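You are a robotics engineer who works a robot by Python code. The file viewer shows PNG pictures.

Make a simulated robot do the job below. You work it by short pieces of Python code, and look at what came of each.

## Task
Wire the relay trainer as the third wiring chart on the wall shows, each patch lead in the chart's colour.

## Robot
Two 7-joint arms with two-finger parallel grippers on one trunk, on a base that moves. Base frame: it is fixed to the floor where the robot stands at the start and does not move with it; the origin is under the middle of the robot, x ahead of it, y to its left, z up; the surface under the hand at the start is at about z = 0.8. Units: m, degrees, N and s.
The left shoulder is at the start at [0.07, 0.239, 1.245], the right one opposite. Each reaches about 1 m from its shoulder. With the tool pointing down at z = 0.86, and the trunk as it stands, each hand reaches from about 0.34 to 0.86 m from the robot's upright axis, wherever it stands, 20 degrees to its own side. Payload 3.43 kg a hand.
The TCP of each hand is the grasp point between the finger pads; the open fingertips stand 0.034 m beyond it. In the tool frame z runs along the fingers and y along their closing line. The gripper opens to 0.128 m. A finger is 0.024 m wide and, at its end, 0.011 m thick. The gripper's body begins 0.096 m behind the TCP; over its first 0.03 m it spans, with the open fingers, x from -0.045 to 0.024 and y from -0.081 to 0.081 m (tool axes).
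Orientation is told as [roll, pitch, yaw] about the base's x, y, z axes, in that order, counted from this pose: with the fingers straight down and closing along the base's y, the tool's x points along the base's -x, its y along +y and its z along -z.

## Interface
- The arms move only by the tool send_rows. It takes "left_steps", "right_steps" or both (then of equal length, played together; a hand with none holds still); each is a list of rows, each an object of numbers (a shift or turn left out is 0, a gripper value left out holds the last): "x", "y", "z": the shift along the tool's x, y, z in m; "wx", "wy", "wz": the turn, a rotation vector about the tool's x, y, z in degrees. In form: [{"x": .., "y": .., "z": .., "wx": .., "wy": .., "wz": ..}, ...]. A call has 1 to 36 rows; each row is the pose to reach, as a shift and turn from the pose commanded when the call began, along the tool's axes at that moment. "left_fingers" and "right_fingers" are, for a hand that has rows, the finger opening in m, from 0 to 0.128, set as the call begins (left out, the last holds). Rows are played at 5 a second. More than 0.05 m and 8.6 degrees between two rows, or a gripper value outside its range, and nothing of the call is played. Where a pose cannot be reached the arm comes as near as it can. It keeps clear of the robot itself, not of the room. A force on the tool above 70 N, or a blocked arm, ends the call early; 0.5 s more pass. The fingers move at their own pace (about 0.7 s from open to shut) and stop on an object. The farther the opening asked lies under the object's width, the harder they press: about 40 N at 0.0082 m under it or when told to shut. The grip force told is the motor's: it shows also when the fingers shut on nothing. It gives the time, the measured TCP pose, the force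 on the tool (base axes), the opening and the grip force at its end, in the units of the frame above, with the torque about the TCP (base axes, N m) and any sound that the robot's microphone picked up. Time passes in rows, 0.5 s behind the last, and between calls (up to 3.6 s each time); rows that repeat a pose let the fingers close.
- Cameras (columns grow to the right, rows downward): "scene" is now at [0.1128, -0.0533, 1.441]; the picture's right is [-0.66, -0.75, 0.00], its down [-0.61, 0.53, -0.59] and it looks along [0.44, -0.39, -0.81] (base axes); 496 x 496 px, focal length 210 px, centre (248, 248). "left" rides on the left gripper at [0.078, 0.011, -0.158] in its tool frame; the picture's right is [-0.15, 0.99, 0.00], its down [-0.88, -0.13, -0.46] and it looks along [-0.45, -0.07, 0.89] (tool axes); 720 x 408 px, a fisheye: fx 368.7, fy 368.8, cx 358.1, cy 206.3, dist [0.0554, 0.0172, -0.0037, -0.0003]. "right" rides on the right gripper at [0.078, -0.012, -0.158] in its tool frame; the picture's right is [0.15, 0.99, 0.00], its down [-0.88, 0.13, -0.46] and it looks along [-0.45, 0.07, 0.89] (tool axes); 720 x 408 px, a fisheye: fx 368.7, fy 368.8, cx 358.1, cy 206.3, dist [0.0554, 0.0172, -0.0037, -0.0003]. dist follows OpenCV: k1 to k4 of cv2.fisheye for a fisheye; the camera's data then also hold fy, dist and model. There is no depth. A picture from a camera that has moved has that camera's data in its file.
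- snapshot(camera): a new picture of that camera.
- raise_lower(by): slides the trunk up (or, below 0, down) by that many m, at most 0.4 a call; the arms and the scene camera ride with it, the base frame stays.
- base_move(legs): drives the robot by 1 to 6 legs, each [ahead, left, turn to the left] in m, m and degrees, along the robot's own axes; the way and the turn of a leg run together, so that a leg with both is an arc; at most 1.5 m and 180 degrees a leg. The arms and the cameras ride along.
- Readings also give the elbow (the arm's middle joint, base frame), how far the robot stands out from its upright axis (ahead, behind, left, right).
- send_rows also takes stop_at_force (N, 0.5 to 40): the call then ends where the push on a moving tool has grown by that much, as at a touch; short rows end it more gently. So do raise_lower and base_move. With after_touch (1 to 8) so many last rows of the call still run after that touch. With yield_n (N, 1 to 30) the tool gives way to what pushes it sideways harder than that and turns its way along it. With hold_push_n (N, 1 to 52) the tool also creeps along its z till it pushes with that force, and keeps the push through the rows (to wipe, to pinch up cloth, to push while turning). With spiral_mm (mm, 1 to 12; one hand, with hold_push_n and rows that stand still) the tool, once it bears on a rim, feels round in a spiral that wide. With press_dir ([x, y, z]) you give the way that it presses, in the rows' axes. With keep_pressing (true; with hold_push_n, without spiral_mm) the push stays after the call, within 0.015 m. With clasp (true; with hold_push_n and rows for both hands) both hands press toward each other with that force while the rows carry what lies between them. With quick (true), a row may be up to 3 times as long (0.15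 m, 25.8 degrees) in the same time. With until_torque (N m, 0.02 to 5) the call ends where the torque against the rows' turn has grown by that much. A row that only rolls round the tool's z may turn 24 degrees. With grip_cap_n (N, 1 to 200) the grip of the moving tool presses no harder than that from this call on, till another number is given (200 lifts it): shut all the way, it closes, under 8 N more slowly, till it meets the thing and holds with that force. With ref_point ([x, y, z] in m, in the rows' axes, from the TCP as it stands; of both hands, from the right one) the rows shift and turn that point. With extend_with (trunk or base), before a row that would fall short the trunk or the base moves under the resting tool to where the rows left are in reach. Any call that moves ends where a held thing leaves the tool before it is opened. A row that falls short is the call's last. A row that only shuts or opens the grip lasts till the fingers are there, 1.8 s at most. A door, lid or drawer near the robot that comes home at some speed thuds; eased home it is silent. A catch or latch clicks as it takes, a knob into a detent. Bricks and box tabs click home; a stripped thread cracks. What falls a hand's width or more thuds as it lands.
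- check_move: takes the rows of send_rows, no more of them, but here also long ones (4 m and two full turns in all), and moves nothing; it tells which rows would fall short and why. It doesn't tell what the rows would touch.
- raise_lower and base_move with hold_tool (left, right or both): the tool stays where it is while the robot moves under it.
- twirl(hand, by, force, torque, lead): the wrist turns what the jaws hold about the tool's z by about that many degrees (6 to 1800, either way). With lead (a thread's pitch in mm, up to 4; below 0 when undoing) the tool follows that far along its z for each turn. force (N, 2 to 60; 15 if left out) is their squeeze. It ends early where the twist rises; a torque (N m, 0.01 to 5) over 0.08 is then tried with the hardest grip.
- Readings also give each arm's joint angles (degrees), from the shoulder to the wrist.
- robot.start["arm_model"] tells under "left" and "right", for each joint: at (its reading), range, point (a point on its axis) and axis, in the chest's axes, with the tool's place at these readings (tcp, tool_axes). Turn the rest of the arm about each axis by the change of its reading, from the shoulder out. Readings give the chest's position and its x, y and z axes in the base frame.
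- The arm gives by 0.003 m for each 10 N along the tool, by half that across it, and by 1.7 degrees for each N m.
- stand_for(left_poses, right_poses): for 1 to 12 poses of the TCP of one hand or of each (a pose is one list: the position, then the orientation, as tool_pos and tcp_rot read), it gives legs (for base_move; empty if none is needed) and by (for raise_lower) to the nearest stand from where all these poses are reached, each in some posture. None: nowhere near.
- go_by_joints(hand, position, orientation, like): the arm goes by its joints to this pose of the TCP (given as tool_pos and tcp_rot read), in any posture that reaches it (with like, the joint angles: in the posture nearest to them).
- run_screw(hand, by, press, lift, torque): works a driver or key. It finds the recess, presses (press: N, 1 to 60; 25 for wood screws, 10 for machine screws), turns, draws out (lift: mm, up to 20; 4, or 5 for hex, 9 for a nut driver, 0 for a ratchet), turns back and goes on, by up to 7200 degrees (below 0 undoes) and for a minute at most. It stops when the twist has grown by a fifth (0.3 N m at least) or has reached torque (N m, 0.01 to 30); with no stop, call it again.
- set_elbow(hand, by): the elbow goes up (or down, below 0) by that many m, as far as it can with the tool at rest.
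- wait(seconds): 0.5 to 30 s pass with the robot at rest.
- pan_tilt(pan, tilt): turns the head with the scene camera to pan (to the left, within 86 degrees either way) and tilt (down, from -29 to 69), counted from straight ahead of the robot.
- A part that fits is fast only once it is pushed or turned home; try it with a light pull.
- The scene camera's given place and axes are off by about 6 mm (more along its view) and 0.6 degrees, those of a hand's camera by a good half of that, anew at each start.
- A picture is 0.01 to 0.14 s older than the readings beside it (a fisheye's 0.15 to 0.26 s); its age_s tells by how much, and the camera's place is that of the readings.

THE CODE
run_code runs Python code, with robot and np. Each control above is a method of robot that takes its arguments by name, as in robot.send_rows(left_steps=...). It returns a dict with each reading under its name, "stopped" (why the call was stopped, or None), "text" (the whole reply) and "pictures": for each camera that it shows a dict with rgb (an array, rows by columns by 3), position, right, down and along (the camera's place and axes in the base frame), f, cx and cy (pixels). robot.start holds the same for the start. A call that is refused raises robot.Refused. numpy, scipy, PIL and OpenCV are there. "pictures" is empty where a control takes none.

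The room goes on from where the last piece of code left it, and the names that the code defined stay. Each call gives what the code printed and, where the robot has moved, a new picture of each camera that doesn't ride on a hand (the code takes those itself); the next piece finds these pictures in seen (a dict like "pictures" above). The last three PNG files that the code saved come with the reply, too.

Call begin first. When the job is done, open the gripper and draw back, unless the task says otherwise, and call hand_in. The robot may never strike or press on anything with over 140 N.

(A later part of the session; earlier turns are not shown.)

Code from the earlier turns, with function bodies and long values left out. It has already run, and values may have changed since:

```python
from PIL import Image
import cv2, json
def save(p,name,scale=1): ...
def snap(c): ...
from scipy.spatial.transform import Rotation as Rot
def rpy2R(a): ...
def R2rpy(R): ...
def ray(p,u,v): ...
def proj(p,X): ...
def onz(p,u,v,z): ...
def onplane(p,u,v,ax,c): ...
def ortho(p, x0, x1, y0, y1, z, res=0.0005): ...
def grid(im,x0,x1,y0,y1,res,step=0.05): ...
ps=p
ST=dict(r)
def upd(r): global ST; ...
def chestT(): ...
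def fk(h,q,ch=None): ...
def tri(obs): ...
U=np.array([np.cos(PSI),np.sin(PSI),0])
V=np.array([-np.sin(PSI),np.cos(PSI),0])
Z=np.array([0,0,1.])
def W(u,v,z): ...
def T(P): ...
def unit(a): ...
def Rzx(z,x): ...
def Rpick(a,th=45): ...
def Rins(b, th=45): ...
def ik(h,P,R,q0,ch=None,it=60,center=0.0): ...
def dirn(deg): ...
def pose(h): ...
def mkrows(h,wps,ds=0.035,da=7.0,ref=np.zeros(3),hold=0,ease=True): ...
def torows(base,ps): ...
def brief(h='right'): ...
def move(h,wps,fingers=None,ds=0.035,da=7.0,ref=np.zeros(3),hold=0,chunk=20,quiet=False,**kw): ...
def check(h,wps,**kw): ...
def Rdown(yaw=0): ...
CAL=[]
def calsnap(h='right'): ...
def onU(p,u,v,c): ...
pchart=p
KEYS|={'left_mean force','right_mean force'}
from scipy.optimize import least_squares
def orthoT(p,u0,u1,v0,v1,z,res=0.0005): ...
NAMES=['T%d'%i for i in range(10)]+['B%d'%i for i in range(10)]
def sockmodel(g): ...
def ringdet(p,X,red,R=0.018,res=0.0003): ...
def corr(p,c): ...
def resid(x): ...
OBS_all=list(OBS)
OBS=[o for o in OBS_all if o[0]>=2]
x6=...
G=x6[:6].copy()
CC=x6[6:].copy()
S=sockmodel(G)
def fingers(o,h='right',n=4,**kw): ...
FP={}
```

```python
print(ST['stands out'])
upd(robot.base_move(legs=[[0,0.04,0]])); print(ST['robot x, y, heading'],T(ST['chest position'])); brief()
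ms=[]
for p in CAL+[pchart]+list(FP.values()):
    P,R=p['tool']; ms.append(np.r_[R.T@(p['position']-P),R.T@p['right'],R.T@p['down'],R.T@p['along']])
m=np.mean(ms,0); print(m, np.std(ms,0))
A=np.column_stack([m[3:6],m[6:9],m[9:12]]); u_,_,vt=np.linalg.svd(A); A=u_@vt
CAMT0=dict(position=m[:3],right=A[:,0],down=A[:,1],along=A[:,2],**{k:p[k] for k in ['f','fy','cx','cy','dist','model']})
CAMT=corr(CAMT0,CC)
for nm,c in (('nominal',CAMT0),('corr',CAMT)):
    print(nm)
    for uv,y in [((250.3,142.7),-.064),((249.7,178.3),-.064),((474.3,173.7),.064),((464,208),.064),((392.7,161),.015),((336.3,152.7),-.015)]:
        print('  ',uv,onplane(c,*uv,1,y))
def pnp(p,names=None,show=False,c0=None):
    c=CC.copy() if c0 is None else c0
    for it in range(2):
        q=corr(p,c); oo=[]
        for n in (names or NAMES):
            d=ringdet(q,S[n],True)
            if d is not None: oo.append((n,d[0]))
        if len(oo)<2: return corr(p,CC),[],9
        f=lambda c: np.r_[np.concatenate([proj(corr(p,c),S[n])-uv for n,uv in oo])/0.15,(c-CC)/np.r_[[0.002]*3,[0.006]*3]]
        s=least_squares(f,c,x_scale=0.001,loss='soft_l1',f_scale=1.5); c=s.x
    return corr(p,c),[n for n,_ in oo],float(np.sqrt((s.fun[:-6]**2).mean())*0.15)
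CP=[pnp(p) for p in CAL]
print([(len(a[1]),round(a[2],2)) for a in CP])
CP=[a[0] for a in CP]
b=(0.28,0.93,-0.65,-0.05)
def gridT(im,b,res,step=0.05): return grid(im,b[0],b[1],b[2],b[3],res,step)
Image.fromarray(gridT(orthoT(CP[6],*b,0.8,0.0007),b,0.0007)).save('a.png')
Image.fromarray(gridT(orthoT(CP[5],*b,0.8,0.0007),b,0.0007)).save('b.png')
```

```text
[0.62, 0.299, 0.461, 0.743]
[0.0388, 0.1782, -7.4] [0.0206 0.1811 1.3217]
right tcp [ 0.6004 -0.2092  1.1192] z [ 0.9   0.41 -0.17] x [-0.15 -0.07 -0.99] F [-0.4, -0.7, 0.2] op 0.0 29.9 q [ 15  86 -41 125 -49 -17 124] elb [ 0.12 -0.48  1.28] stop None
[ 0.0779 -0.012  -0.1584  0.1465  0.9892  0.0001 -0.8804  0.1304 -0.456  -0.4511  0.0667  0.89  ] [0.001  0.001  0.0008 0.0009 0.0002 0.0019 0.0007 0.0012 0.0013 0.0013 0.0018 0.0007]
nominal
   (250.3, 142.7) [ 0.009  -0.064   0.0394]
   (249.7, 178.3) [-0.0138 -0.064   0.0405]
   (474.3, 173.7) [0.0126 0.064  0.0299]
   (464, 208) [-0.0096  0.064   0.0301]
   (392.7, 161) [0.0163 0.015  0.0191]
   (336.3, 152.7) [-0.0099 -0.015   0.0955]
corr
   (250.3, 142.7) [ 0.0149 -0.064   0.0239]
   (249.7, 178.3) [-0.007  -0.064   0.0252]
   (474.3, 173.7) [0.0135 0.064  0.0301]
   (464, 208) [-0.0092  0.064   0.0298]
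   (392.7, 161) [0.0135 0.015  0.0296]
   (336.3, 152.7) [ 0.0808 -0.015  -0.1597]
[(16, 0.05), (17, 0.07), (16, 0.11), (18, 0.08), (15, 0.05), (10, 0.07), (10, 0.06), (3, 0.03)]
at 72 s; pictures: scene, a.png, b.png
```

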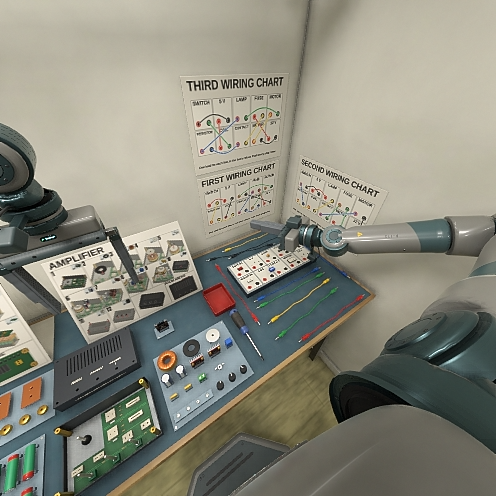

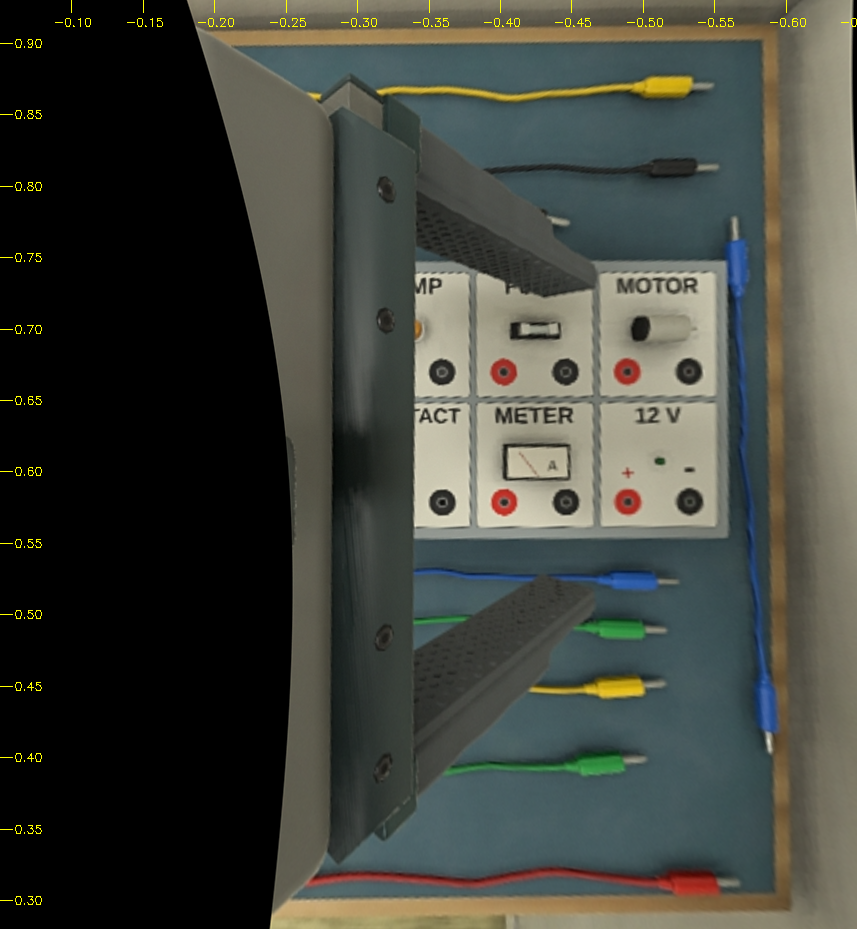

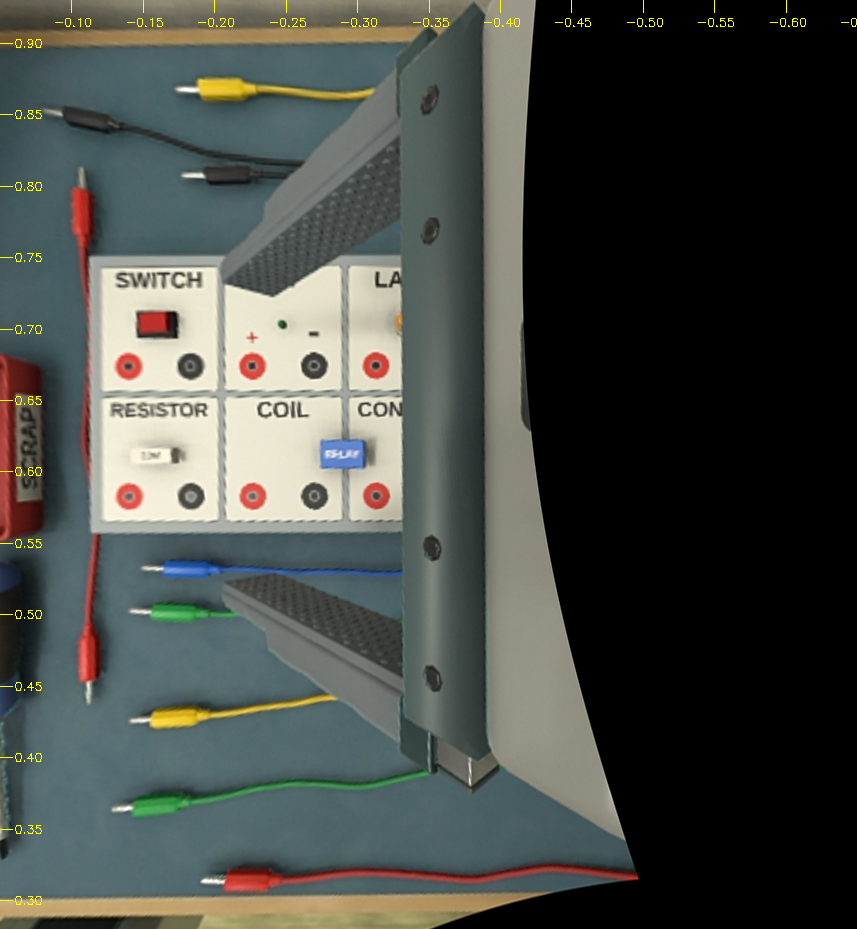

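```python
FO=[((250.3,142.7),1,-.064),((249.7,178.3),-1,-.064),((474.3,173.7),1,.064),((464,208),-1,.064),((392.7,161),1,.015),((336.3,152.7),1,-.015),((385.7,195.7),-1,.015)]
OBS=OBS_all; nv=len(CAL)
def resid2(x):
    g=x[:6]; c=x[6:12]; w,z0=x[12:14]; dv=x[14:].reshape(nv,6)
    S=sockmodel(g); cs=[corr(p,c+dv[k]) for k,p in enumerate(CAL)]
    r1=np.concatenate([proj(cs[k],S[n])-uv for k,n,uv in OBS])/0.1
    ct=corr(CAMT0,c)
    r2=np.concatenate([proj(ct,[s*w,y,z0])-uv for uv,s,y in FO])/0.5
    return np.r_[r1,r2,(dv/np.r_[[0.0015]*3,[0.004]*3]).ravel(),(z0-0.034)/0.002]
sol=least_squares(resid2,np.r_[G,np.zeros(6),0.011,0.034,np.zeros(6*nv)],x_scale=0.001,loss='soft_l1',f_scale=2)
x=sol.x; print('G',x[:6].round(5),x[4]/x[3],'cam',(x[6:9]*1e3).round(1),np.degrees(x[9:12]).round(2),'w,z0',x[12:14])
dv=x[14:].reshape(nv,6); print(np.c_[dv[:,:3]*1e3,np.degrees(dv[:,3:])].round(2))
print(sol.fun[2*len(OBS):2*len(OBS)+14]*0.5)
G=x[:6].copy(); CC=x[6:12].copy(); S=sockmodel(G); CAMT=corr(CAMT0,CC); FW,FZ=x[12:14]
CP=[pnp(p)[0] for p in CAL]
b=(0.37,0.55,-0.55,-0.43); res=0.0002
a1=gridT(orthoT(CP[7],*b,0.803,res),b,res,0.01)
b=(0.35,0.53,-0.23,-0.11)
a2=gridT(orthoT(CP[5],*b,0.803,res),b,res,0.01)
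Image.fromarray(np.hstack([a2,a1])).save('a.png')
```

```text
G [ 0.5879 -0.1664  0.8332  0.0378  0.0796 -0.0026] 2.1063155816411467 cam [-0.6 -1.1 -1. ] [-0.41 -0.28 -0.05] w,z0 [0.011  0.0329]
[[-0.15  0.    0.2   0.39  0.05  0.01]
 [-0.36  0.98  0.29  0.37  0.    0.09]
 [-0.37 -0.61 -0.74  0.12 -0.07 -0.03]
 [-0.36 -1.94  0.1  -0.02 -0.07  0.1 ]
 [-0.73 -0.09  0.26  0.02  0.32 -0.62]
 [ 1.27 -0.81 -0.53 -0.47  0.04  0.03]
 [ 0.05 -0.71 -0.04 -0.21 -0.2   0.65]
 [-0.49  1.24 -1.17 -0.02 -0.17 -0.2 ]]
[ 0.2894 -0.3965 -0.0808  0.1109  0.1544  0.0429  0.451  -0.7112 -1.1532 -0.1147  1.4847  0.613  -1.1088  0.5489]
at 72 s; pictures: a.png
```

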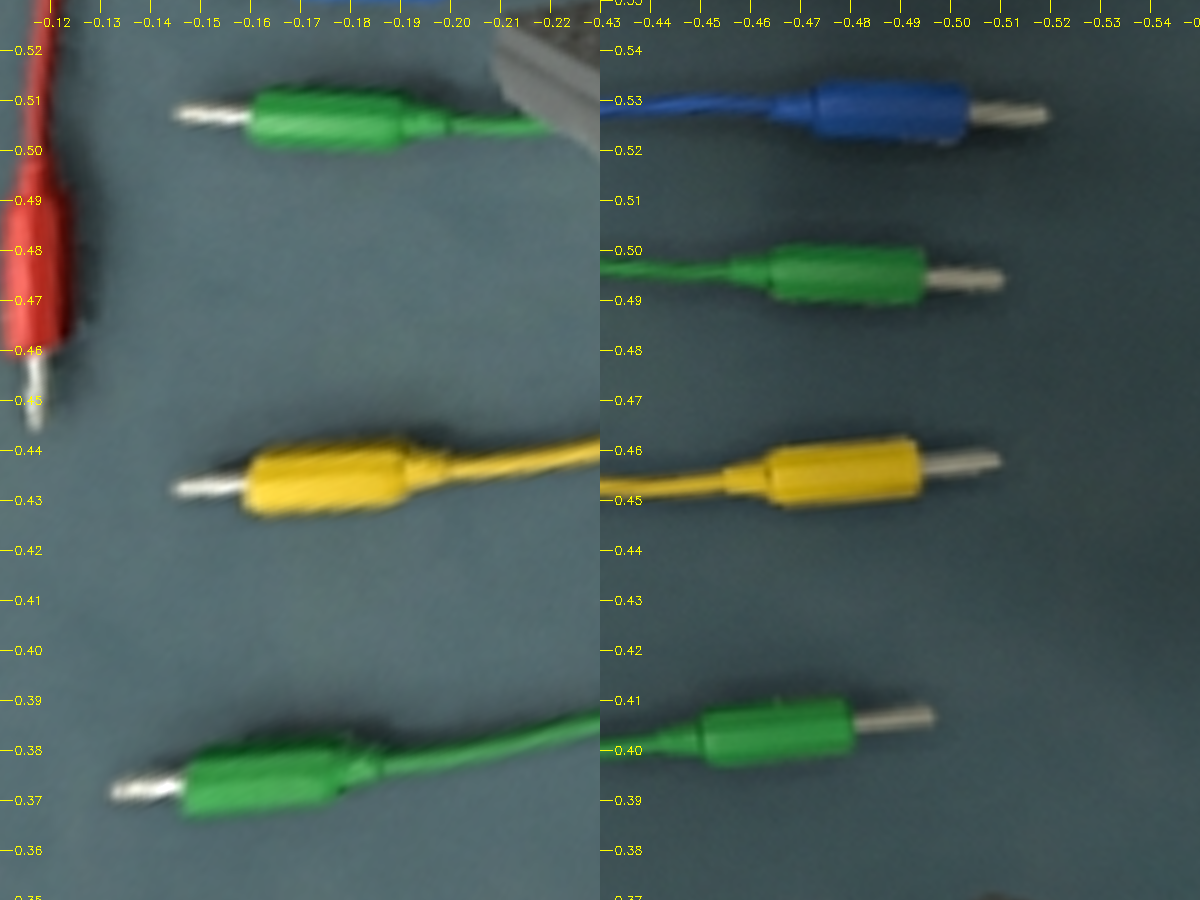

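```python
def r3(y):
    x=y.copy(); return np.r_[resid2(x),(x[3]-0.038)/1e-5,(x[4]-0.08)/1e-5]
x0=sol.x.copy(); x0[3:5]=0.038,0.08
sol=least_squares(r3,x0,x_scale=0.001,loss='soft_l1',f_scale=2); x=sol.x
print('G',x[:6].round(5),'cam',(x[6:9]*1e3).round(1),np.degrees(x[9:12]).round(2),'w,z0',x[12:14])
G=x[:6].copy(); CC=x[6:12].copy(); S=sockmodel(G); CAMT=corr(CAMT0,CC); FW,FZ=x[12:14]
CP=[pnp(p)[0] for p in CAL]
# photometric height of the plug plane, from two views
def bestz(ks,b,zs):
    out=[]
    for z in zs:
        ims=[cv2.GaussianBlur(orthoT(CP[k],*b,z,0.0004).astype(np.float32).sum(-1),(0,0),1.5) for k in ks]
        ims=[(i-i.mean())/i.std() for i in ims]
        out.append(np.mean([(ims[i]*ims[j]).mean() for i in range(len(ims)) for j in range(i)]))
    return zs[int(np.argmax(out))],max(out)
zs=np.arange(0.79,0.815,0.0005)
print('blue L',bestz([0,1,2,5],(0.52,0.547,-0.23,-0.14),zs))
print('green L',bestz([0,1,2,5],(0.493,0.52,-0.23,-0.14),zs))
print('yellow L',bestz([0,5],(0.42,0.45,-0.23,-0.14),zs))
print('green R',bestz([0,1,6,7],(0.483,0.51,-0.53,-0.47),zs))
print('yellow back',bestz([3,4,5],(0.85,0.88,-0.26,-0.17),zs))
print('tablecorner back',T(tri([(CP[6],121,31),(CP[2],200,185)])[0]))
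for uv in [(626,103),(121,31)]: print(T(onz(CP[6],*uv,0.799)))
print('wall pts',T(tri([(CP[0],25.5,254.5),(CP[3],44,313)])[0]),tri([(CP[0],25.5,254.5),(CP[3],44,313)])[1])
print('front wall',T(tri([(pchart,720-466/2-1,408-492/2-1),(ps,221,230)])[0]))
```

```text
G [ 0.5881 -0.1656  0.8321  0.038   0.08   -0.0026] cam [-0.6 -1.  -1.4] [-0.41 -0.28 -0.04] w,z0 [0.011  0.0326]
blue L (np.float64(0.8039999999999985), np.float32(0.7745776))
green L (np.float64(0.8034999999999985), np.float32(0.64955026))
yellow L (np.float64(0.8034999999999985), np.float32(0.74161494))
green R (np.float64(0.8044999999999984), np.float32(0.8619888))
yellow back (np.float64(0.8034999999999985), np.float32(0.90906566))
tablecorner back [ 0.9071 -0.5724  0.8061]
[ 0.2998 -0.5974  0.799 ]
[ 0.9183 -0.5939  0.799 ]
wall pts [ 0.5812 -0.4583  1.0726] [array([56.6,  9.1]), array([-69.8,   5. ])]
front wall [ 0.9268 -0.1671  1.3593]
at 72 s; pictures: none, as the robot has not moved
```

```python
APEX=np.array([-0.011,0,0.034])
def at(Q,R,ref=APEX): return (Q-R@ref,R)
ts=[(W(0.52,-0.26,1.02),Rins(dirn(15),55)),at(W(0.40,-0.17,0.87),Rpick(V))]
print(check('right',ts))
move('right',ts,fingers=0.02,hold=2); print(ST['stands out'])
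p=calsnap(); save(p,'a.png',1)
```

```text
every row is in reach
right tcp [ 0.3973 -0.1872  0.9018] z [ 0.    0.71 -0.71] x [0.   0.71 0.71] F [0.1, -0.6, 0.5] op 0.02 0.1 q [  8  80 -41 110 119 -51  90] elb [ 0.13 -0.47  1.23] stop None
[0.568, 0.299, 0.461, 0.736]
at 78 s; pictures: scene, a.png
```

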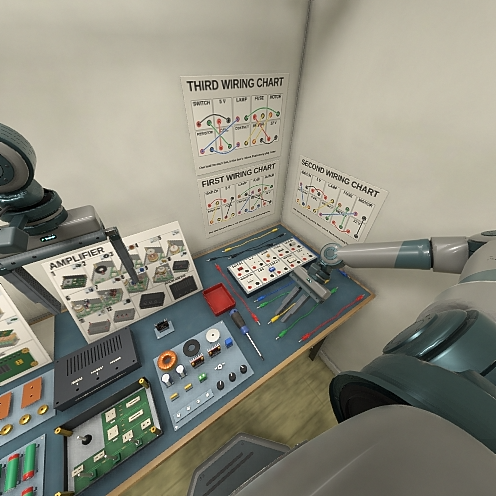

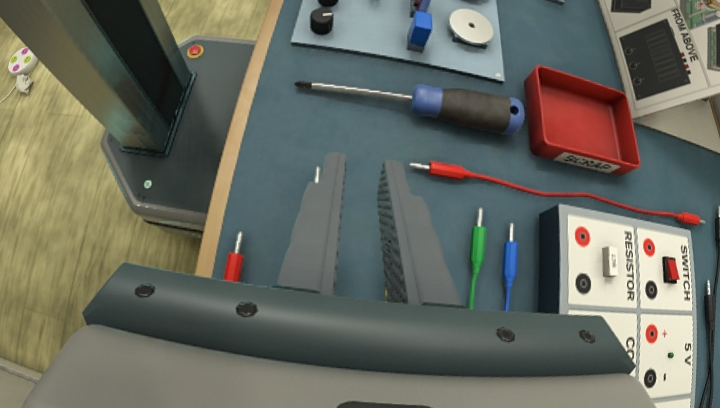

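```python
def apex(h='right'):
    P,R=pose(h); return P+R@APEX
def shift(d,h='right',**kw):
    P,R=pose(h); return move(h,(P+np.asarray(d),R),**kw)
def guarded(d,h='right',F=3,step=0.0008,**kw):
    P,R=pose(h); d=np.asarray(d,float); n=int(np.clip(np.ceil(np.linalg.norm(d)/step),1,36))
    rows=torows((P,R),[(P+d*(i+1)/n,R) for i in range(n)])
    r=upd(robot.send_rows(**{h+'_steps':rows},stop_at_force=F,**kw))
    ex=[l for l in r['text'].split('\n') if l and l.split(':')[0] not in KEYS]
    print('  guarded:',ex,'moved',T(pose(h)[0]-P),'F',ST[h+'_contact_force'])
    return r
def force(h='right',t=0.8):
    r=upd(robot.wait(seconds=t)); return np.array(r.get(h+'_mean force',r[h+'_contact_force']))
move('right',at(W(0.403,-0.125,0.812),Rpick(V)),hold=2,ds=0.02)
print(T(apex()),force())
r=guarded(-0.022*Z); print(T(apex()),r['stopped'],force(),T(apex()))
p=calsnap(); ptouch=p; save(p,'a.png',1)
q,nn,e=pnp(p); print(nn,e)
def toolfromcam(q):
    A=np.column_stack([q['right'],q['down'],q['along']]); B=np.column_stack([CAMT['right'],CAMT['down'],CAMT['along']])
    R=A@B.T; return q['position']-R@CAMT['position'],R
P,R=toolfromcam(q); print('apex by vision',T(P+R@APEX))
shift(0.003*Z,hold=2); print(T(apex()),force())
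```

```text
right tcp [ 0.4034 -0.1406  0.845 ] z [ 0.    0.71 -0.71] x [-0.    0.71  0.71] F [-0.4, -0.1, -1.8] op 0.02 0.2 q [ 10  71 -45 108 109 -49  96] elb [ 0.14 -0.45  1.17] stop None
[ 0.4034 -0.1244  0.8132] [ 0.16 -0.14  0.09]
  guarded: ["stopped in row 19 (right hand): the force on the tool changed by as much as was asked; the commanded pose now lies on the row's line, as far along as the tool got"] moved [ 0.0011 -0.0004 -0.0128] F [-0.1, -0.1, 0.6]
[ 0.4044 -0.1246  0.8004] stopped in row 19 (right hand): the force on the tool changed by as much as was asked; the commanded pose now lies on the row's line, as far along as the tool got [-0.01  0.27  0.08] [ 0.4041 -0.1246  0.8014]
[] 9
apex by vision [ 0.4045 -0.1256  0.7998]
right tcp [ 0.4034 -0.1414  0.836 ] z [-0.    0.71 -0.71] x [0.   0.71 0.71] F [-0.7, -0.2, -0.2] op 0.02 0.1 q [ 10  70 -45 107 109 -49  95] elb [ 0.14 -0.45  1.16] stop None
[ 0.4033 -0.1251  0.8042] [0.1  0.14 0.21]
at 87 s; pictures: scene, a.png
```

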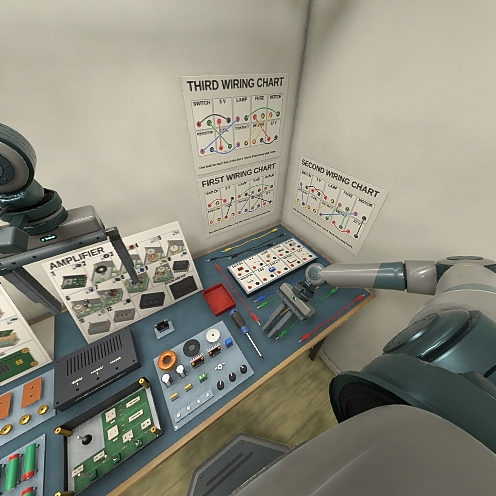

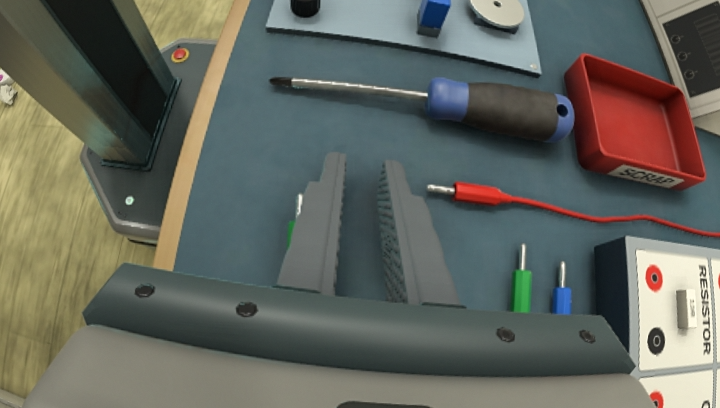

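```python
ZT=0.799; ZP=0.8045
def cam(p,usepnp=True):
    if usepnp:
        q,nn,e=pnp(p)
        if len(nn)>=3 and e<0.35: return q,len(nn)
    return corr(p,CC),0
def cmask(im,col):
    hsv=cv2.cvtColor(im,cv2.COLOR_RGB2HSV).astype(int); H,Sa,Va=hsv[...,0],hsv[...,1],hsv[...,2]
    r,g,b=[im[...,i].astype(int) for i in range(3)]
    if col=='red': return (r-g>30)&(r>1.6*g)&((H<8)|(H>168))
    if col=='yellow': return (H>17)&(H<35)&(Sa>120)&(r-b>45)
    if col=='green': return (H>50)&(H<83)&(g-b>12)&(g-r>22)
    if col=='blue': return (H>102)&(H<125)&(b-g>22)&(b-r>45)
    if col=='black': return (Va<62)&(b-r<12)
def patch(q,C,e1,e2,L,Wd,res):
    # rows run along -e1 (up = +e1), columns along -e2
    a=L-res*np.arange(int(round(2*L/res))+1); b=Wd-res*np.arange(int(round(2*Wd/res))+1)
    B,A=np.meshgrid(b,a); P=C+A[...,None]*e1+B[...,None]*e2
    uv=proj(q,P).astype(np.float32)
    return cv2.remap(q['rgb'],uv[...,0],uv[...,1],cv2.INTER_CUBIC),A,B
def findplug(q,C,a,col,res=0.0002,L=0.045,Wd=0.025):
    C=np.array(C,float); a=unit(a); info=None
    for it in range(3):
        n=np.cross(Z,a); im,A,B=patch(q,C,a,n,L,Wd,res)
        m=cmask(im,col).astype(np.uint8)
        m=cv2.morphologyEx(m,cv2.MORPH_CLOSE,np.ones((7,7),np.uint8))
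        k=cv2.getStructuringElement(cv2.MORPH_ELLIPSE,(43,43)) if it==0 else np.ones((21,43),np.uint8)
        mo=cv2.morphologyEx(m,cv2.MORPH_OPEN,k)
        nl,lab,st,cen=cv2.connectedComponentsWithStats(mo)
        c=[(np.hypot(A[lab==i].mean(),B[lab==i].mean()),i) for i in range(1,nl) if st[i,4]*res**2>0.00015]
        if not c: print('  plug not found'); break
        mm=lab==min(c)[1]; X=np.c_[A[mm],B[mm]]; mu=X.mean(0)
        w,vv=np.linalg.eigh(np.cov(X.T)); d=vv[:,1]*np.sign(vv[0,1])
        info=(np.sqrt(12*w[1]),np.sqrt(12*w[0]))
        C=C+mu[0]*a+mu[1]*n; a=unit(d[0]*a+d[1]*n)
    return C,a,info
def showplug(q,C,a,res=0.0002,L=0.045,Wd=0.025):
    im,A,B=patch(q,C,a,np.cross(Z,a),L,Wd,res); im=im.copy()
    f=lambda s,t:(int(round((Wd-t)/res)),int(round((L-s)/res)))
    cv2.rectangle(im,f(0.015,0.006),f(-0.015,-0.006),(255,0,255),1); cv2.rectangle(im,f(0.031,0.002),f(0.015,-0.002),(255,0,255),1)
    return im
def side(*ims):
    h=max(i.shape[0] for i in ims); return np.hstack([np.pad(i,((0,h-i.shape[0]),(0,4),(0,0))) for i in ims])
def out(*ims,name='a.png'): Image.fromarray(side(*ims)).save(name)
def ang(a): return np.degrees(np.arctan2(a@V,a@U))
C=W(0.528,-0.488,ZP); a=-V
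ts=[at(W(0.42,-0.17,0.93),Rpick(V)),(W(0.52,-0.33,0.98),Rins(U,60)),at(C+0.09*Z-0.02*a,Rpick(a)),at(C+0.05*Z-0.02*a,Rpick(a))]
print(check('right',ts))
move('right',ts,fingers=0.045,hold=3); print(ST['stands out'])
p=calsnap(); q,n=cam(p); C,a,info=findplug(q,C,a,'blue'); print(n,T(C),ang(a),info)
out(p['rgb'],showplug(q,C,a))
```

```text
every row is in reach
right tcp [ 0.528  -0.4514  0.8841] z [-0.   -0.71 -0.71] x [ 0.   -0.71  0.71] F [-0.2, -0.4, -0.1] op 0.045 0.1 q [ 40  63 -64  96  29 -99 -55] elb [ 0.24 -0.42  1.17] stop None
[0.578, 0.299, 0.461, 0.69]
4 [ 0.5278 -0.488   0.8045] -91.55527526801302 (np.float64(0.029628950759866563), np.float64(0.010869643138878345))
at 96 s; pictures: scene, a.png
```

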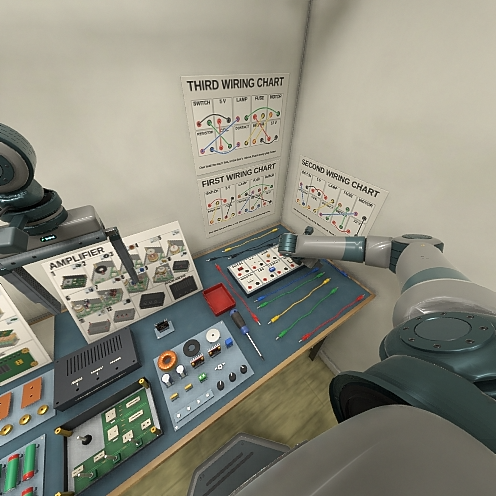

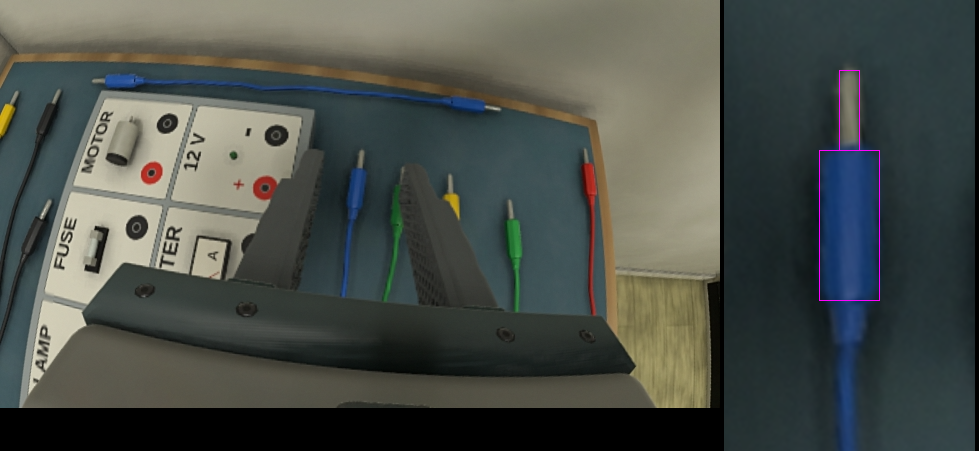

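```python
def vis2rep(q,P,R,h='right'):
    Pv,Rv=toolfromcam(q); Pr,Rr=q['tool']
    return Pr+Rr@(Rv.T@(P-Pv)), Rr@Rv.T@R
BACK=0.006
def descend(C,a,col,q,op=0.024,th=45,back=BACK):
    t=vis2rep(q,*at(np.r_[(C-back*a)[:2],ZT+0.016],Rpick(a,th)))
    if not move('right',t,fingers=op,hold=3,ds=0.015,quiet=True): return None
    p=calsnap(); q,n=cam(p); C2,a2,info=findplug(q,C,a,col)
    print('relook',n,T(C2),round(ang(a2),1),info)
    return q,C2,a2,info
q,C2,a2,info=descend(C,a,'blue',q)
Pv,Rv=toolfromcam(q); print('apex vis',T(Pv+Rv@APEX),'rep',T(apex()),'want',T(C2-BACK*a2))
out(q['rgb'],showplug(q,C2,a2))
```

```text
relook 6 [ 0.5278 -0.4882  0.8045] -91.8 (np.float64(0.029381737598345687), np.float64(0.010491783649183878))
apex vis [ 0.5277 -0.482   0.816 ] rep [ 0.527  -0.4827  0.8145] want [ 0.5279 -0.4822  0.8045]
at 97 s; pictures: scene, a.png
```

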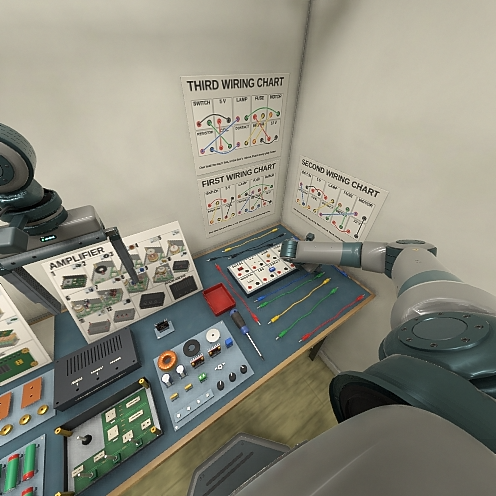

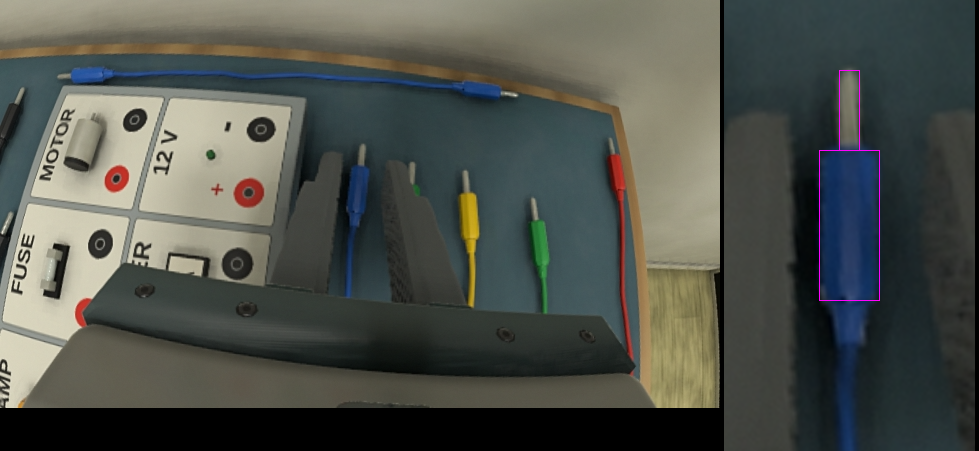

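```python
C,a=C2,a2
r=guarded(-0.021*Z,F=2.5,step=0.0007)
shift(0.0004*Z,hold=2,quiet=True)
p1=calsnap(); q1,n=cam(p1); C1,a1,info=findplug(q1,C,a,'blue'); Pv,Rv=toolfromcam(q1)
print(n,'apex vis',T(Pv+Rv@APEX),'rep',T(apex()),'plug',T(C1),ang(a1),info)
print('plug in tool',Rv.T@(C1-Pv),Rv.T@a1)
fingers(0.0,n=6); brief()
p2=calsnap()
def crop(p,c=(360,180),w=80,h=80,s=4): return cv2.resize(p['rgb'][max(c[1]-h,0):c[1]+h,c[0]-w:c[0]+w],None,fx=s,fy=s,interpolation=cv2.INTER_CUBIC)
out(crop(p1),crop(p2))
```

```text
guarded: ["stopped in row 25 (right hand): the force on the tool changed by as much as was asked; the commanded pose now lies on the row's line, as far along as the tool got"] moved [ 0.0001 -0.0004 -0.0138] F [-0.9, -0.1, -1.1]
6 apex vis [ 0.5284 -0.4826  0.8012] rep [ 0.527  -0.4832  0.8009] plug [ 0.5278 -0.4882  0.8045] -91.44456994138697 (np.float64(0.029598598680758387), np.float64(0.0107251688691839))
plug in tool [-0.0047  0.0004  0.0356] [ 0.7074 -0.003   0.707 ]
right tcp [ 0.5274 -0.4665  0.8329] z [-0.01 -0.71 -0.71] x [-0.02 -0.71  0.71] F [-0.3, 0.9, 0.9] op 0.0097 40.3 q [ 38  60 -65  88  27 -93 -54] elb [ 0.24 -0.41  1.14] stop None
at 105 s; pictures: scene, a.png
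```

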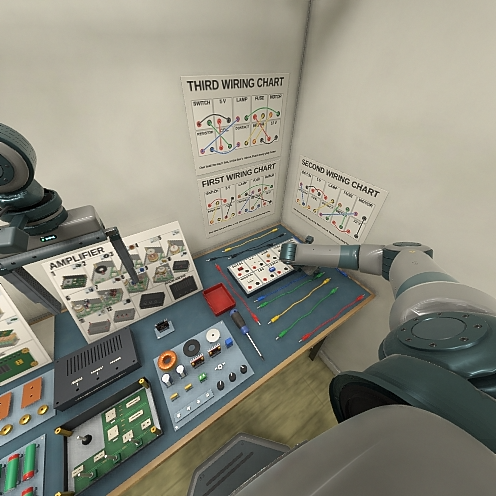

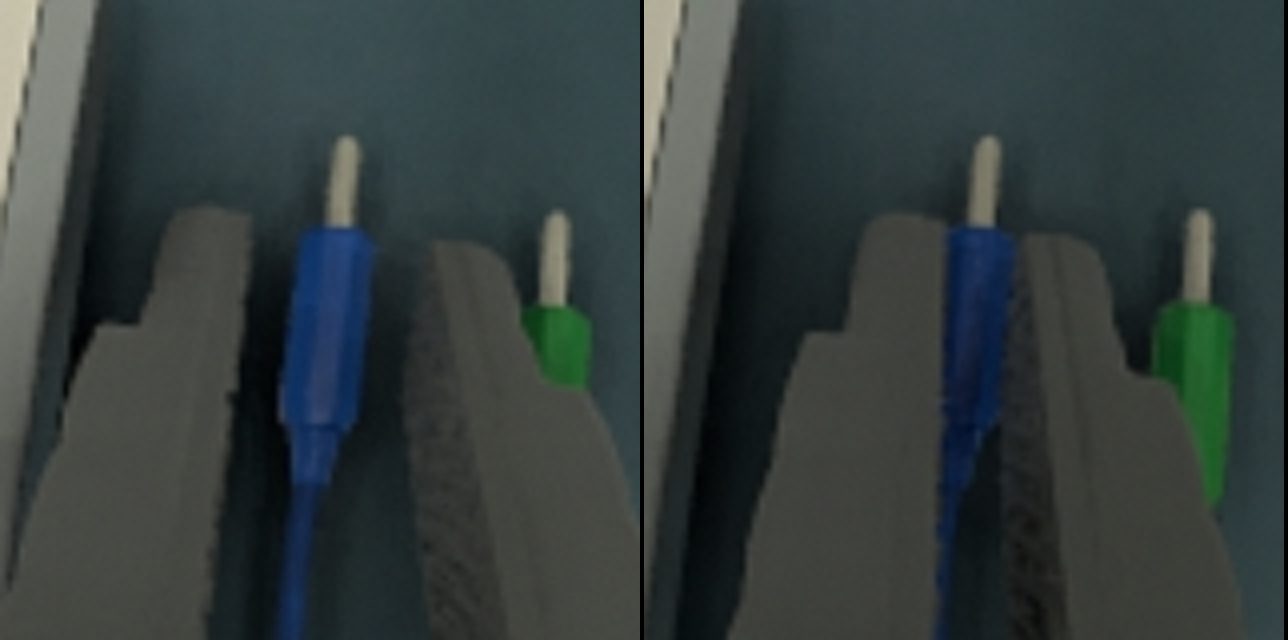

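```python
HOLD=dict(c=Rv.T@(C1-Pv),a=Rv.T@a1); HOLD['c'][1]=0; HOLD['tip']=HOLD['c']+0.031*HOLD['a']
print(HOLD, proj(CAMT,HOLD['tip']))
tl=(W(0.62,0.04,0.97),Rpick(-V,78))
print(check('left',[(W(0.55,0.2,1.12),Rpick(-V,40)),tl]))
move('left',[(W(0.55,0.2,1.12),Rpick(-V,40)),tl],hold=2)
shift(0.02*Z,ds=0.008,quiet=True)
shift(0.06*Z+0.03*V,ds=0.02,hold=2)
p=calsnap(); pl=calsnap('left')
Image.fromarray(np.vstack([p['rgb'],pl['rgb']])).save('a.png')
```

```text
{'c': array([-0.0047,  0.    ,  0.0356]), 'a': array([ 0.7074, -0.003 ,  0.707 ]), 'tip': array([ 0.0172, -0.0001,  0.0575])} [365.6936 133.6432]
every row is in reach
left tcp [0.6195 0.0396 0.9686] z [-0.01 -0.98 -0.21] x [ 0.   -0.21  0.98] F [-0.1, -1.1, 0.2] op 0.1279 0.1 q [ 44  17 -62  81 -65  41 -73] elb [0.39 0.52 1.03] stop None
right tcp [ 0.5289 -0.4373  0.9136] z [-0.02 -0.7  -0.71] x [-0.02 -0.71  0.7 ] F [0.2, 0.2, -0.1] op 0.0097 40.0 q [  42   64  -62  100   31 -104  -55] elb [ 0.24 -0.43  1.17] stop None
at 113 s; pictures: scene, a.png
```

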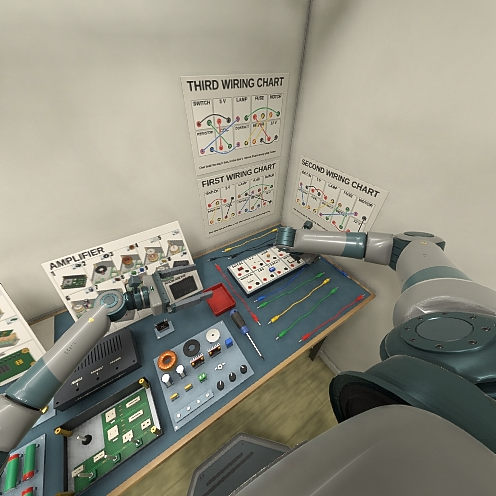

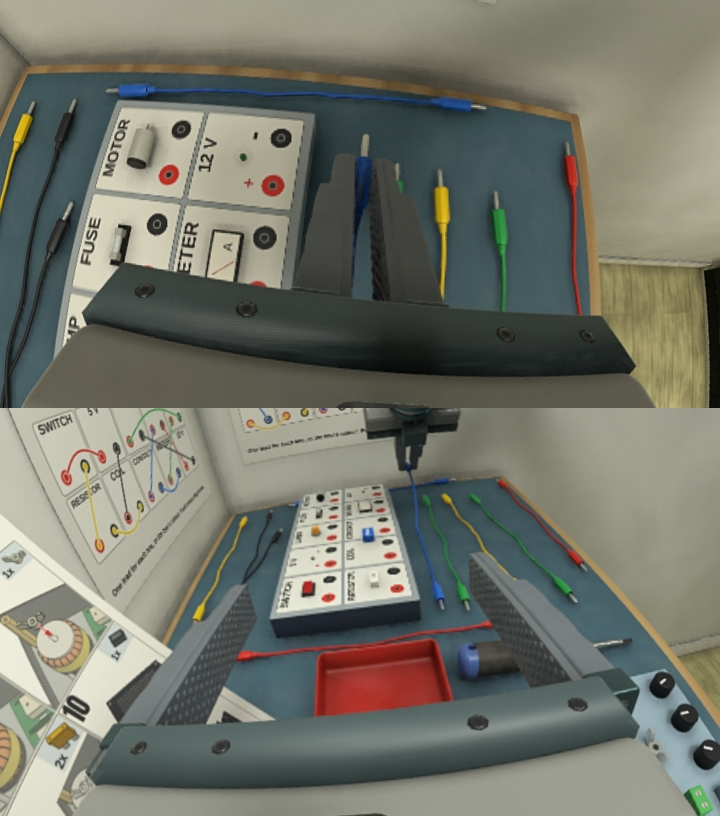

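```python
def align(a,b):
    c=np.cross(a,b); s=np.linalg.norm(c)
    return np.eye(3) if s<1e-9 else Rot.from_rotvec(c/s*np.arctan2(s,a@b)).as_matrix()
def Rhold(b):
    R=Rins(b); return align(R@unit(HOLD['a']),-Z)@R
R=Rhold(U)
t=at(W(0.58,-0.35,0.885),R,HOLD['tip'])
print(check('right',t,ref=HOLD['c']))
move('right',t,ref=HOLD['c'],hold=3,da=6)
upd(robot.pan_tilt(pan=-40,tilt=42))
def views(name='a.png'):
    p=calsnap(); pl=calsnap('left'); sc=snap('scene')
    uv=proj(sc,W(0.56,-0.33,0.85)).astype(int); x0=int(np.clip(uv[0]-85,0,326)); y0=int(np.clip(uv[1]-102,0,292))
    c=cv2.resize(sc['rgb'][y0:y0+204,x0:x0+170],None,fx=4,fy=4,interpolation=cv2.INTER_CUBIC)
    l=cv2.resize(pl['rgb'][0:255,140:590],(720,408),interpolation=cv2.INTER_CUBIC)
    out(np.vstack([p['rgb'],l]),c,name=name); return p,pl,sc
p,pl,sc=views()
```

```text
every row is in reach
right tcp [ 0.5507 -0.3479  0.9369] z [ 0.7   0.01 -0.71] x [-0.71  0.   -0.7 ] F [-1.4, 0.3, -0.5] op 0.0097 40.1 q [ -1  85 -31 116  25 -32  64] elb [ 0.11 -0.48  1.27] stop None
at 120 s; pictures: scene, a.png
```

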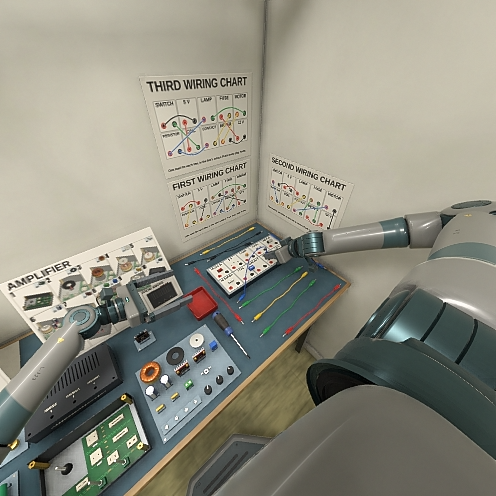

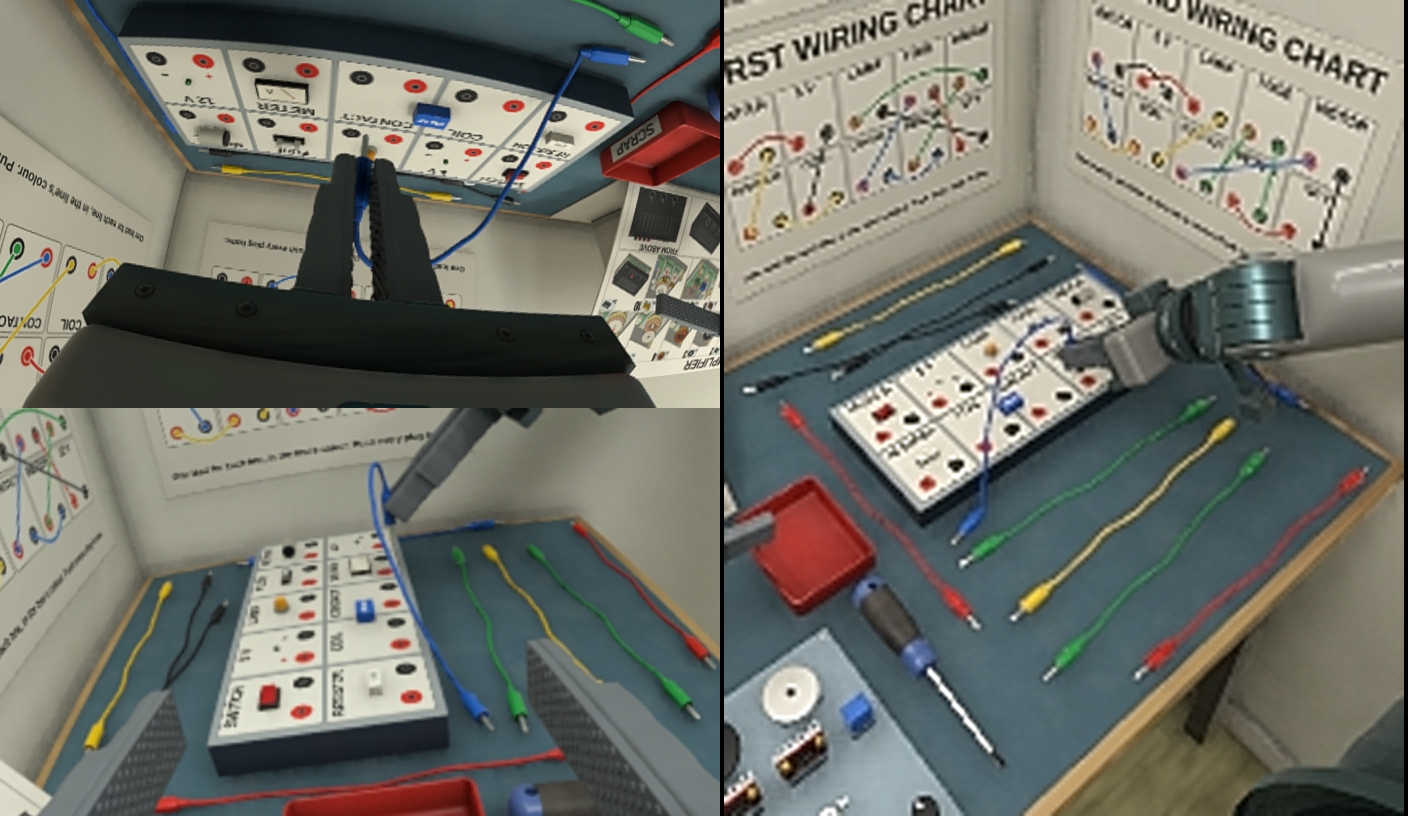

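```python
def mark(im,p,X,c,w,h,s,col):
    uv=proj(p,X); x=(uv[0]-(c[0]-w)+0.5)*s-0.5; y=(uv[1]-max(c[1]-h,0)+0.5)*s-0.5
    cv2.drawMarker(im,(int(round(x)),int(round(y))),col,cv2.MARKER_CROSS,14,1)
def look(sn,s=6,w=60,h=50,c=(365,135)):
    p=calsnap(); q,n=cam(p); Pv,Rv=toolfromcam(q)
    tip=Pv+Rv@HOLD['tip']; ax=Rv@HOLD['a']
    print('n',n,'tip-socket mm',(T(tip-S[sn])*1e3).round(1),'axis',T(ax).round(3))
    im=crop(p,c,w,h,s); mark(im,q,tip,c,w,h,s,(255,0,255)); mark(im,q,S[sn],c,w,h,s,(0,255,255))
    return q,tip,ax,im
sn='T4'
move('right',[at(S[sn]+0.035*Z-0.03*U,R,HOLD['tip']),at(S[sn]+0.012*Z,R,HOLD['tip'])],ds=0.015,hold=3)
q,tip,ax,im=look(sn)
pl=calsnap('left'); uv=proj(pl,S[sn]+0.02*Z).astype(int)
out(im,crop(pl,uv,50,50,6))
```

```text
right tcp [ 0.6407 -0.319   0.8994] z [ 0.71 -0.   -0.71] x [-0.71  0.   -0.71] F [0.5, 0.1, 0.2] op 0.0097 40.4 q [ 18  67 -39 104  33 -40  45] elb [ 0.17 -0.44  1.15] stop None
n 15 tip-socket mm [-1.6 -2.1 11.1] axis [-0.003 -0.003 -1.   ]
at 122 s; pictures: scene, a.png
```

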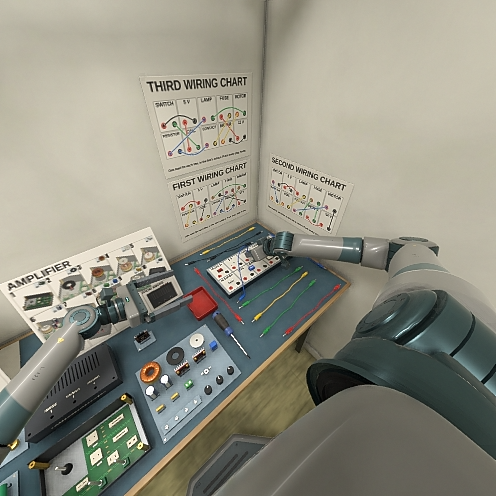

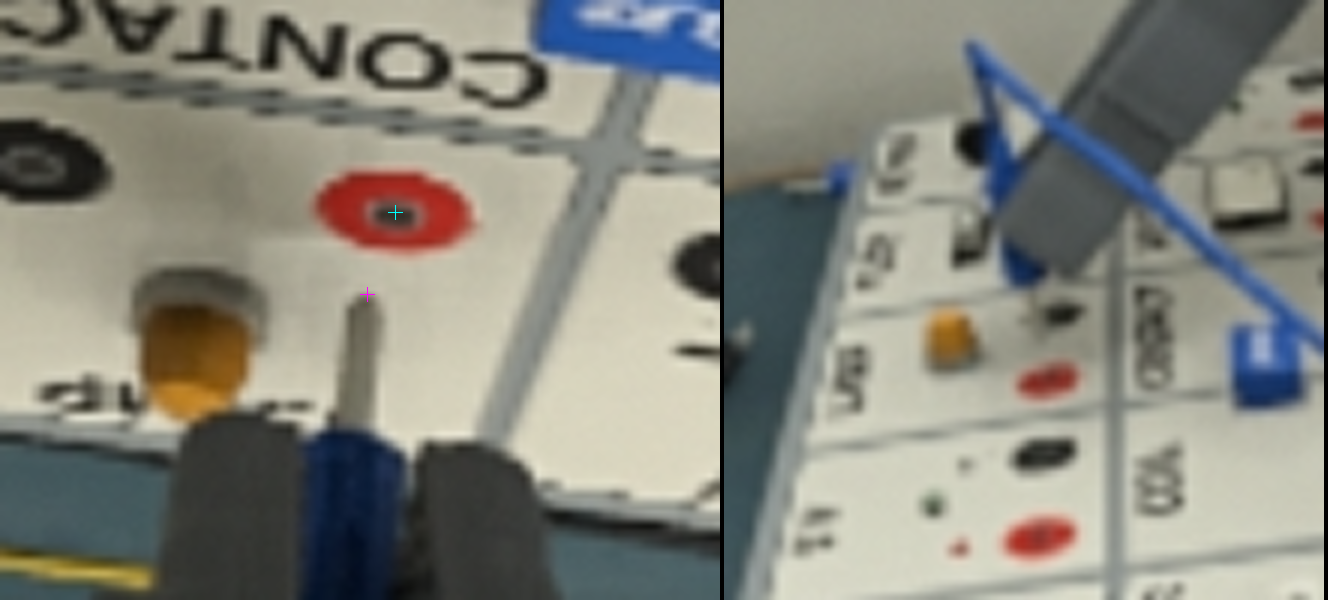

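```python
HOLD['tip'][1]=-0.0004
def servo(sn,hgt=0.003,tol=0.0004,maxit=4):
    for i in range(maxit):
        q,tip,ax,im=look(sn); d=S[sn]+hgt*Z-tip
        if np.linalg.norm(d[:2])<tol and abs(d[2])<0.0015: break
        shift(d,hold=3,quiet=True,ds=0.01)
    return q,tip,ax,im
q,tip,ax,im1=servo(sn)
r=guarded(-0.012*Z,F=4,step=0.0006)
q,tip,ax,im2=look(sn)
out(im1,im2)
```

```text
n 15 tip-socket mm [-1.6 -2.4 11.1] axis [-0.003 -0.003 -1.   ]
n 17 tip-socket mm [0.1 0.1 2.8] axis [-0.004 -0.003 -1.   ]
  guarded: ["stopped in row 10 (right hand): the force on the tool changed by as much as was asked; the commanded pose now lies on the row's line, as far along as the tool got"] moved [ 0.0009 -0.0002 -0.0034] F [-0.4, 0.2, 1.3]
n 17 tip-socket mm [ 0.2 -0.8  0.3] axis [ 0.003 -0.003 -1.   ]
at 125 s; pictures: scene, a.png
```

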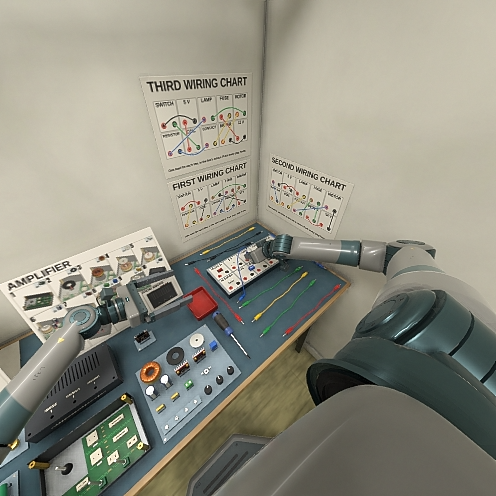

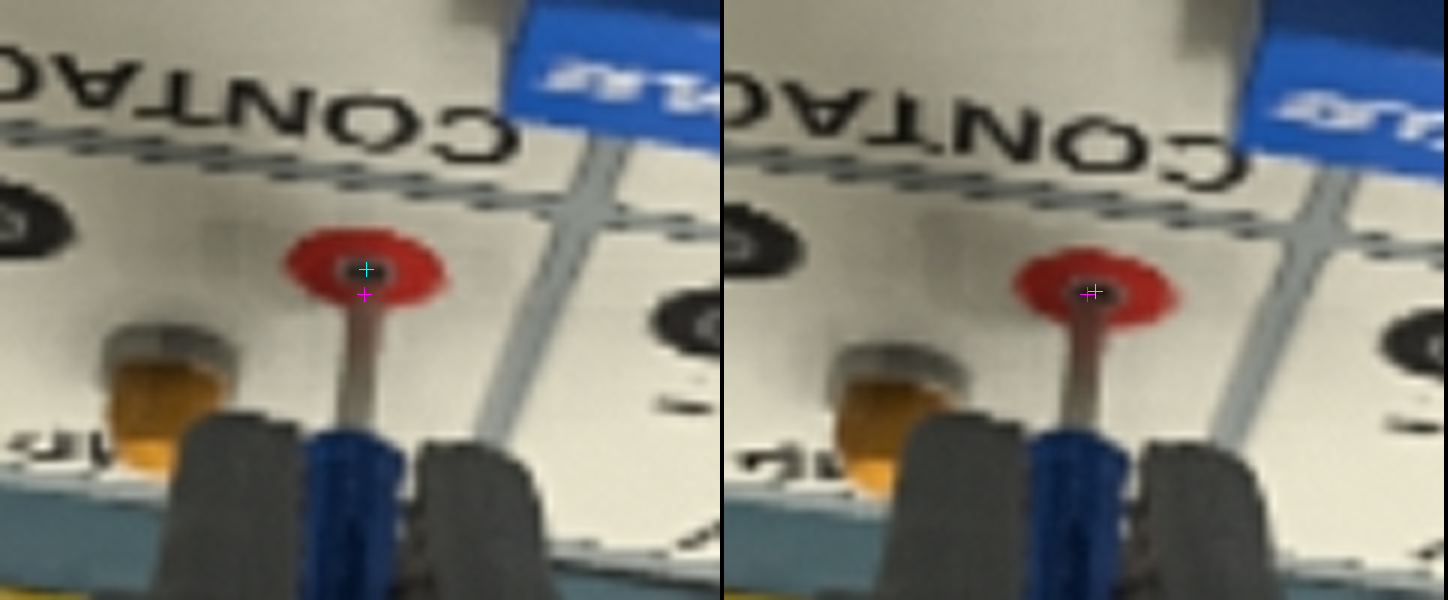

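```python
shift(0.0012*Z+0.0007*V,hold=3,quiet=True)
q,tip,ax,im1=look(sn)
def spiral(F=14,mm=3,n=5,h='right'):
    P,R=pose(h); d=R.T@(-Z)
    r=upd(robot.send_rows(**{h+'_steps':[{'x':0.0}]*n},hold_push_n=F,spiral_mm=mm,press_dir=[float(x) for x in d]))
    print('  spiral:',[l for l in r['text'].split('\n') if l and l.split(':')[0] not in KEYS],'moved',T(pose(h)[0]-P),'F',ST[h+'_contact_force'],'t',ST['time_s'])
    return r
r=spiral()
q,tip,ax,im2=look(sn)
out(im1,im2)
```

```text
n 17 tip-socket mm [-0.5 -0.1  1.2] axis [ 0.001 -0.003 -1.   ]
  spiral: ['the right tool went since the first touch: [-0.0037, 0.0011, -0.0148]', 'stopped in row 5 (right hand): it sank and bears again, or is held from two sides; the commanded pose is now the measured one'] moved [-0.004   0.0013 -0.0161] F [-0.4, -0.3, 0.2] t 132.3
n 18 tip-socket mm [ -1.5  -0.6 -13.7] axis [ 0.051 -0.021 -0.999]
at 132 s; pictures: scene, a.png
```

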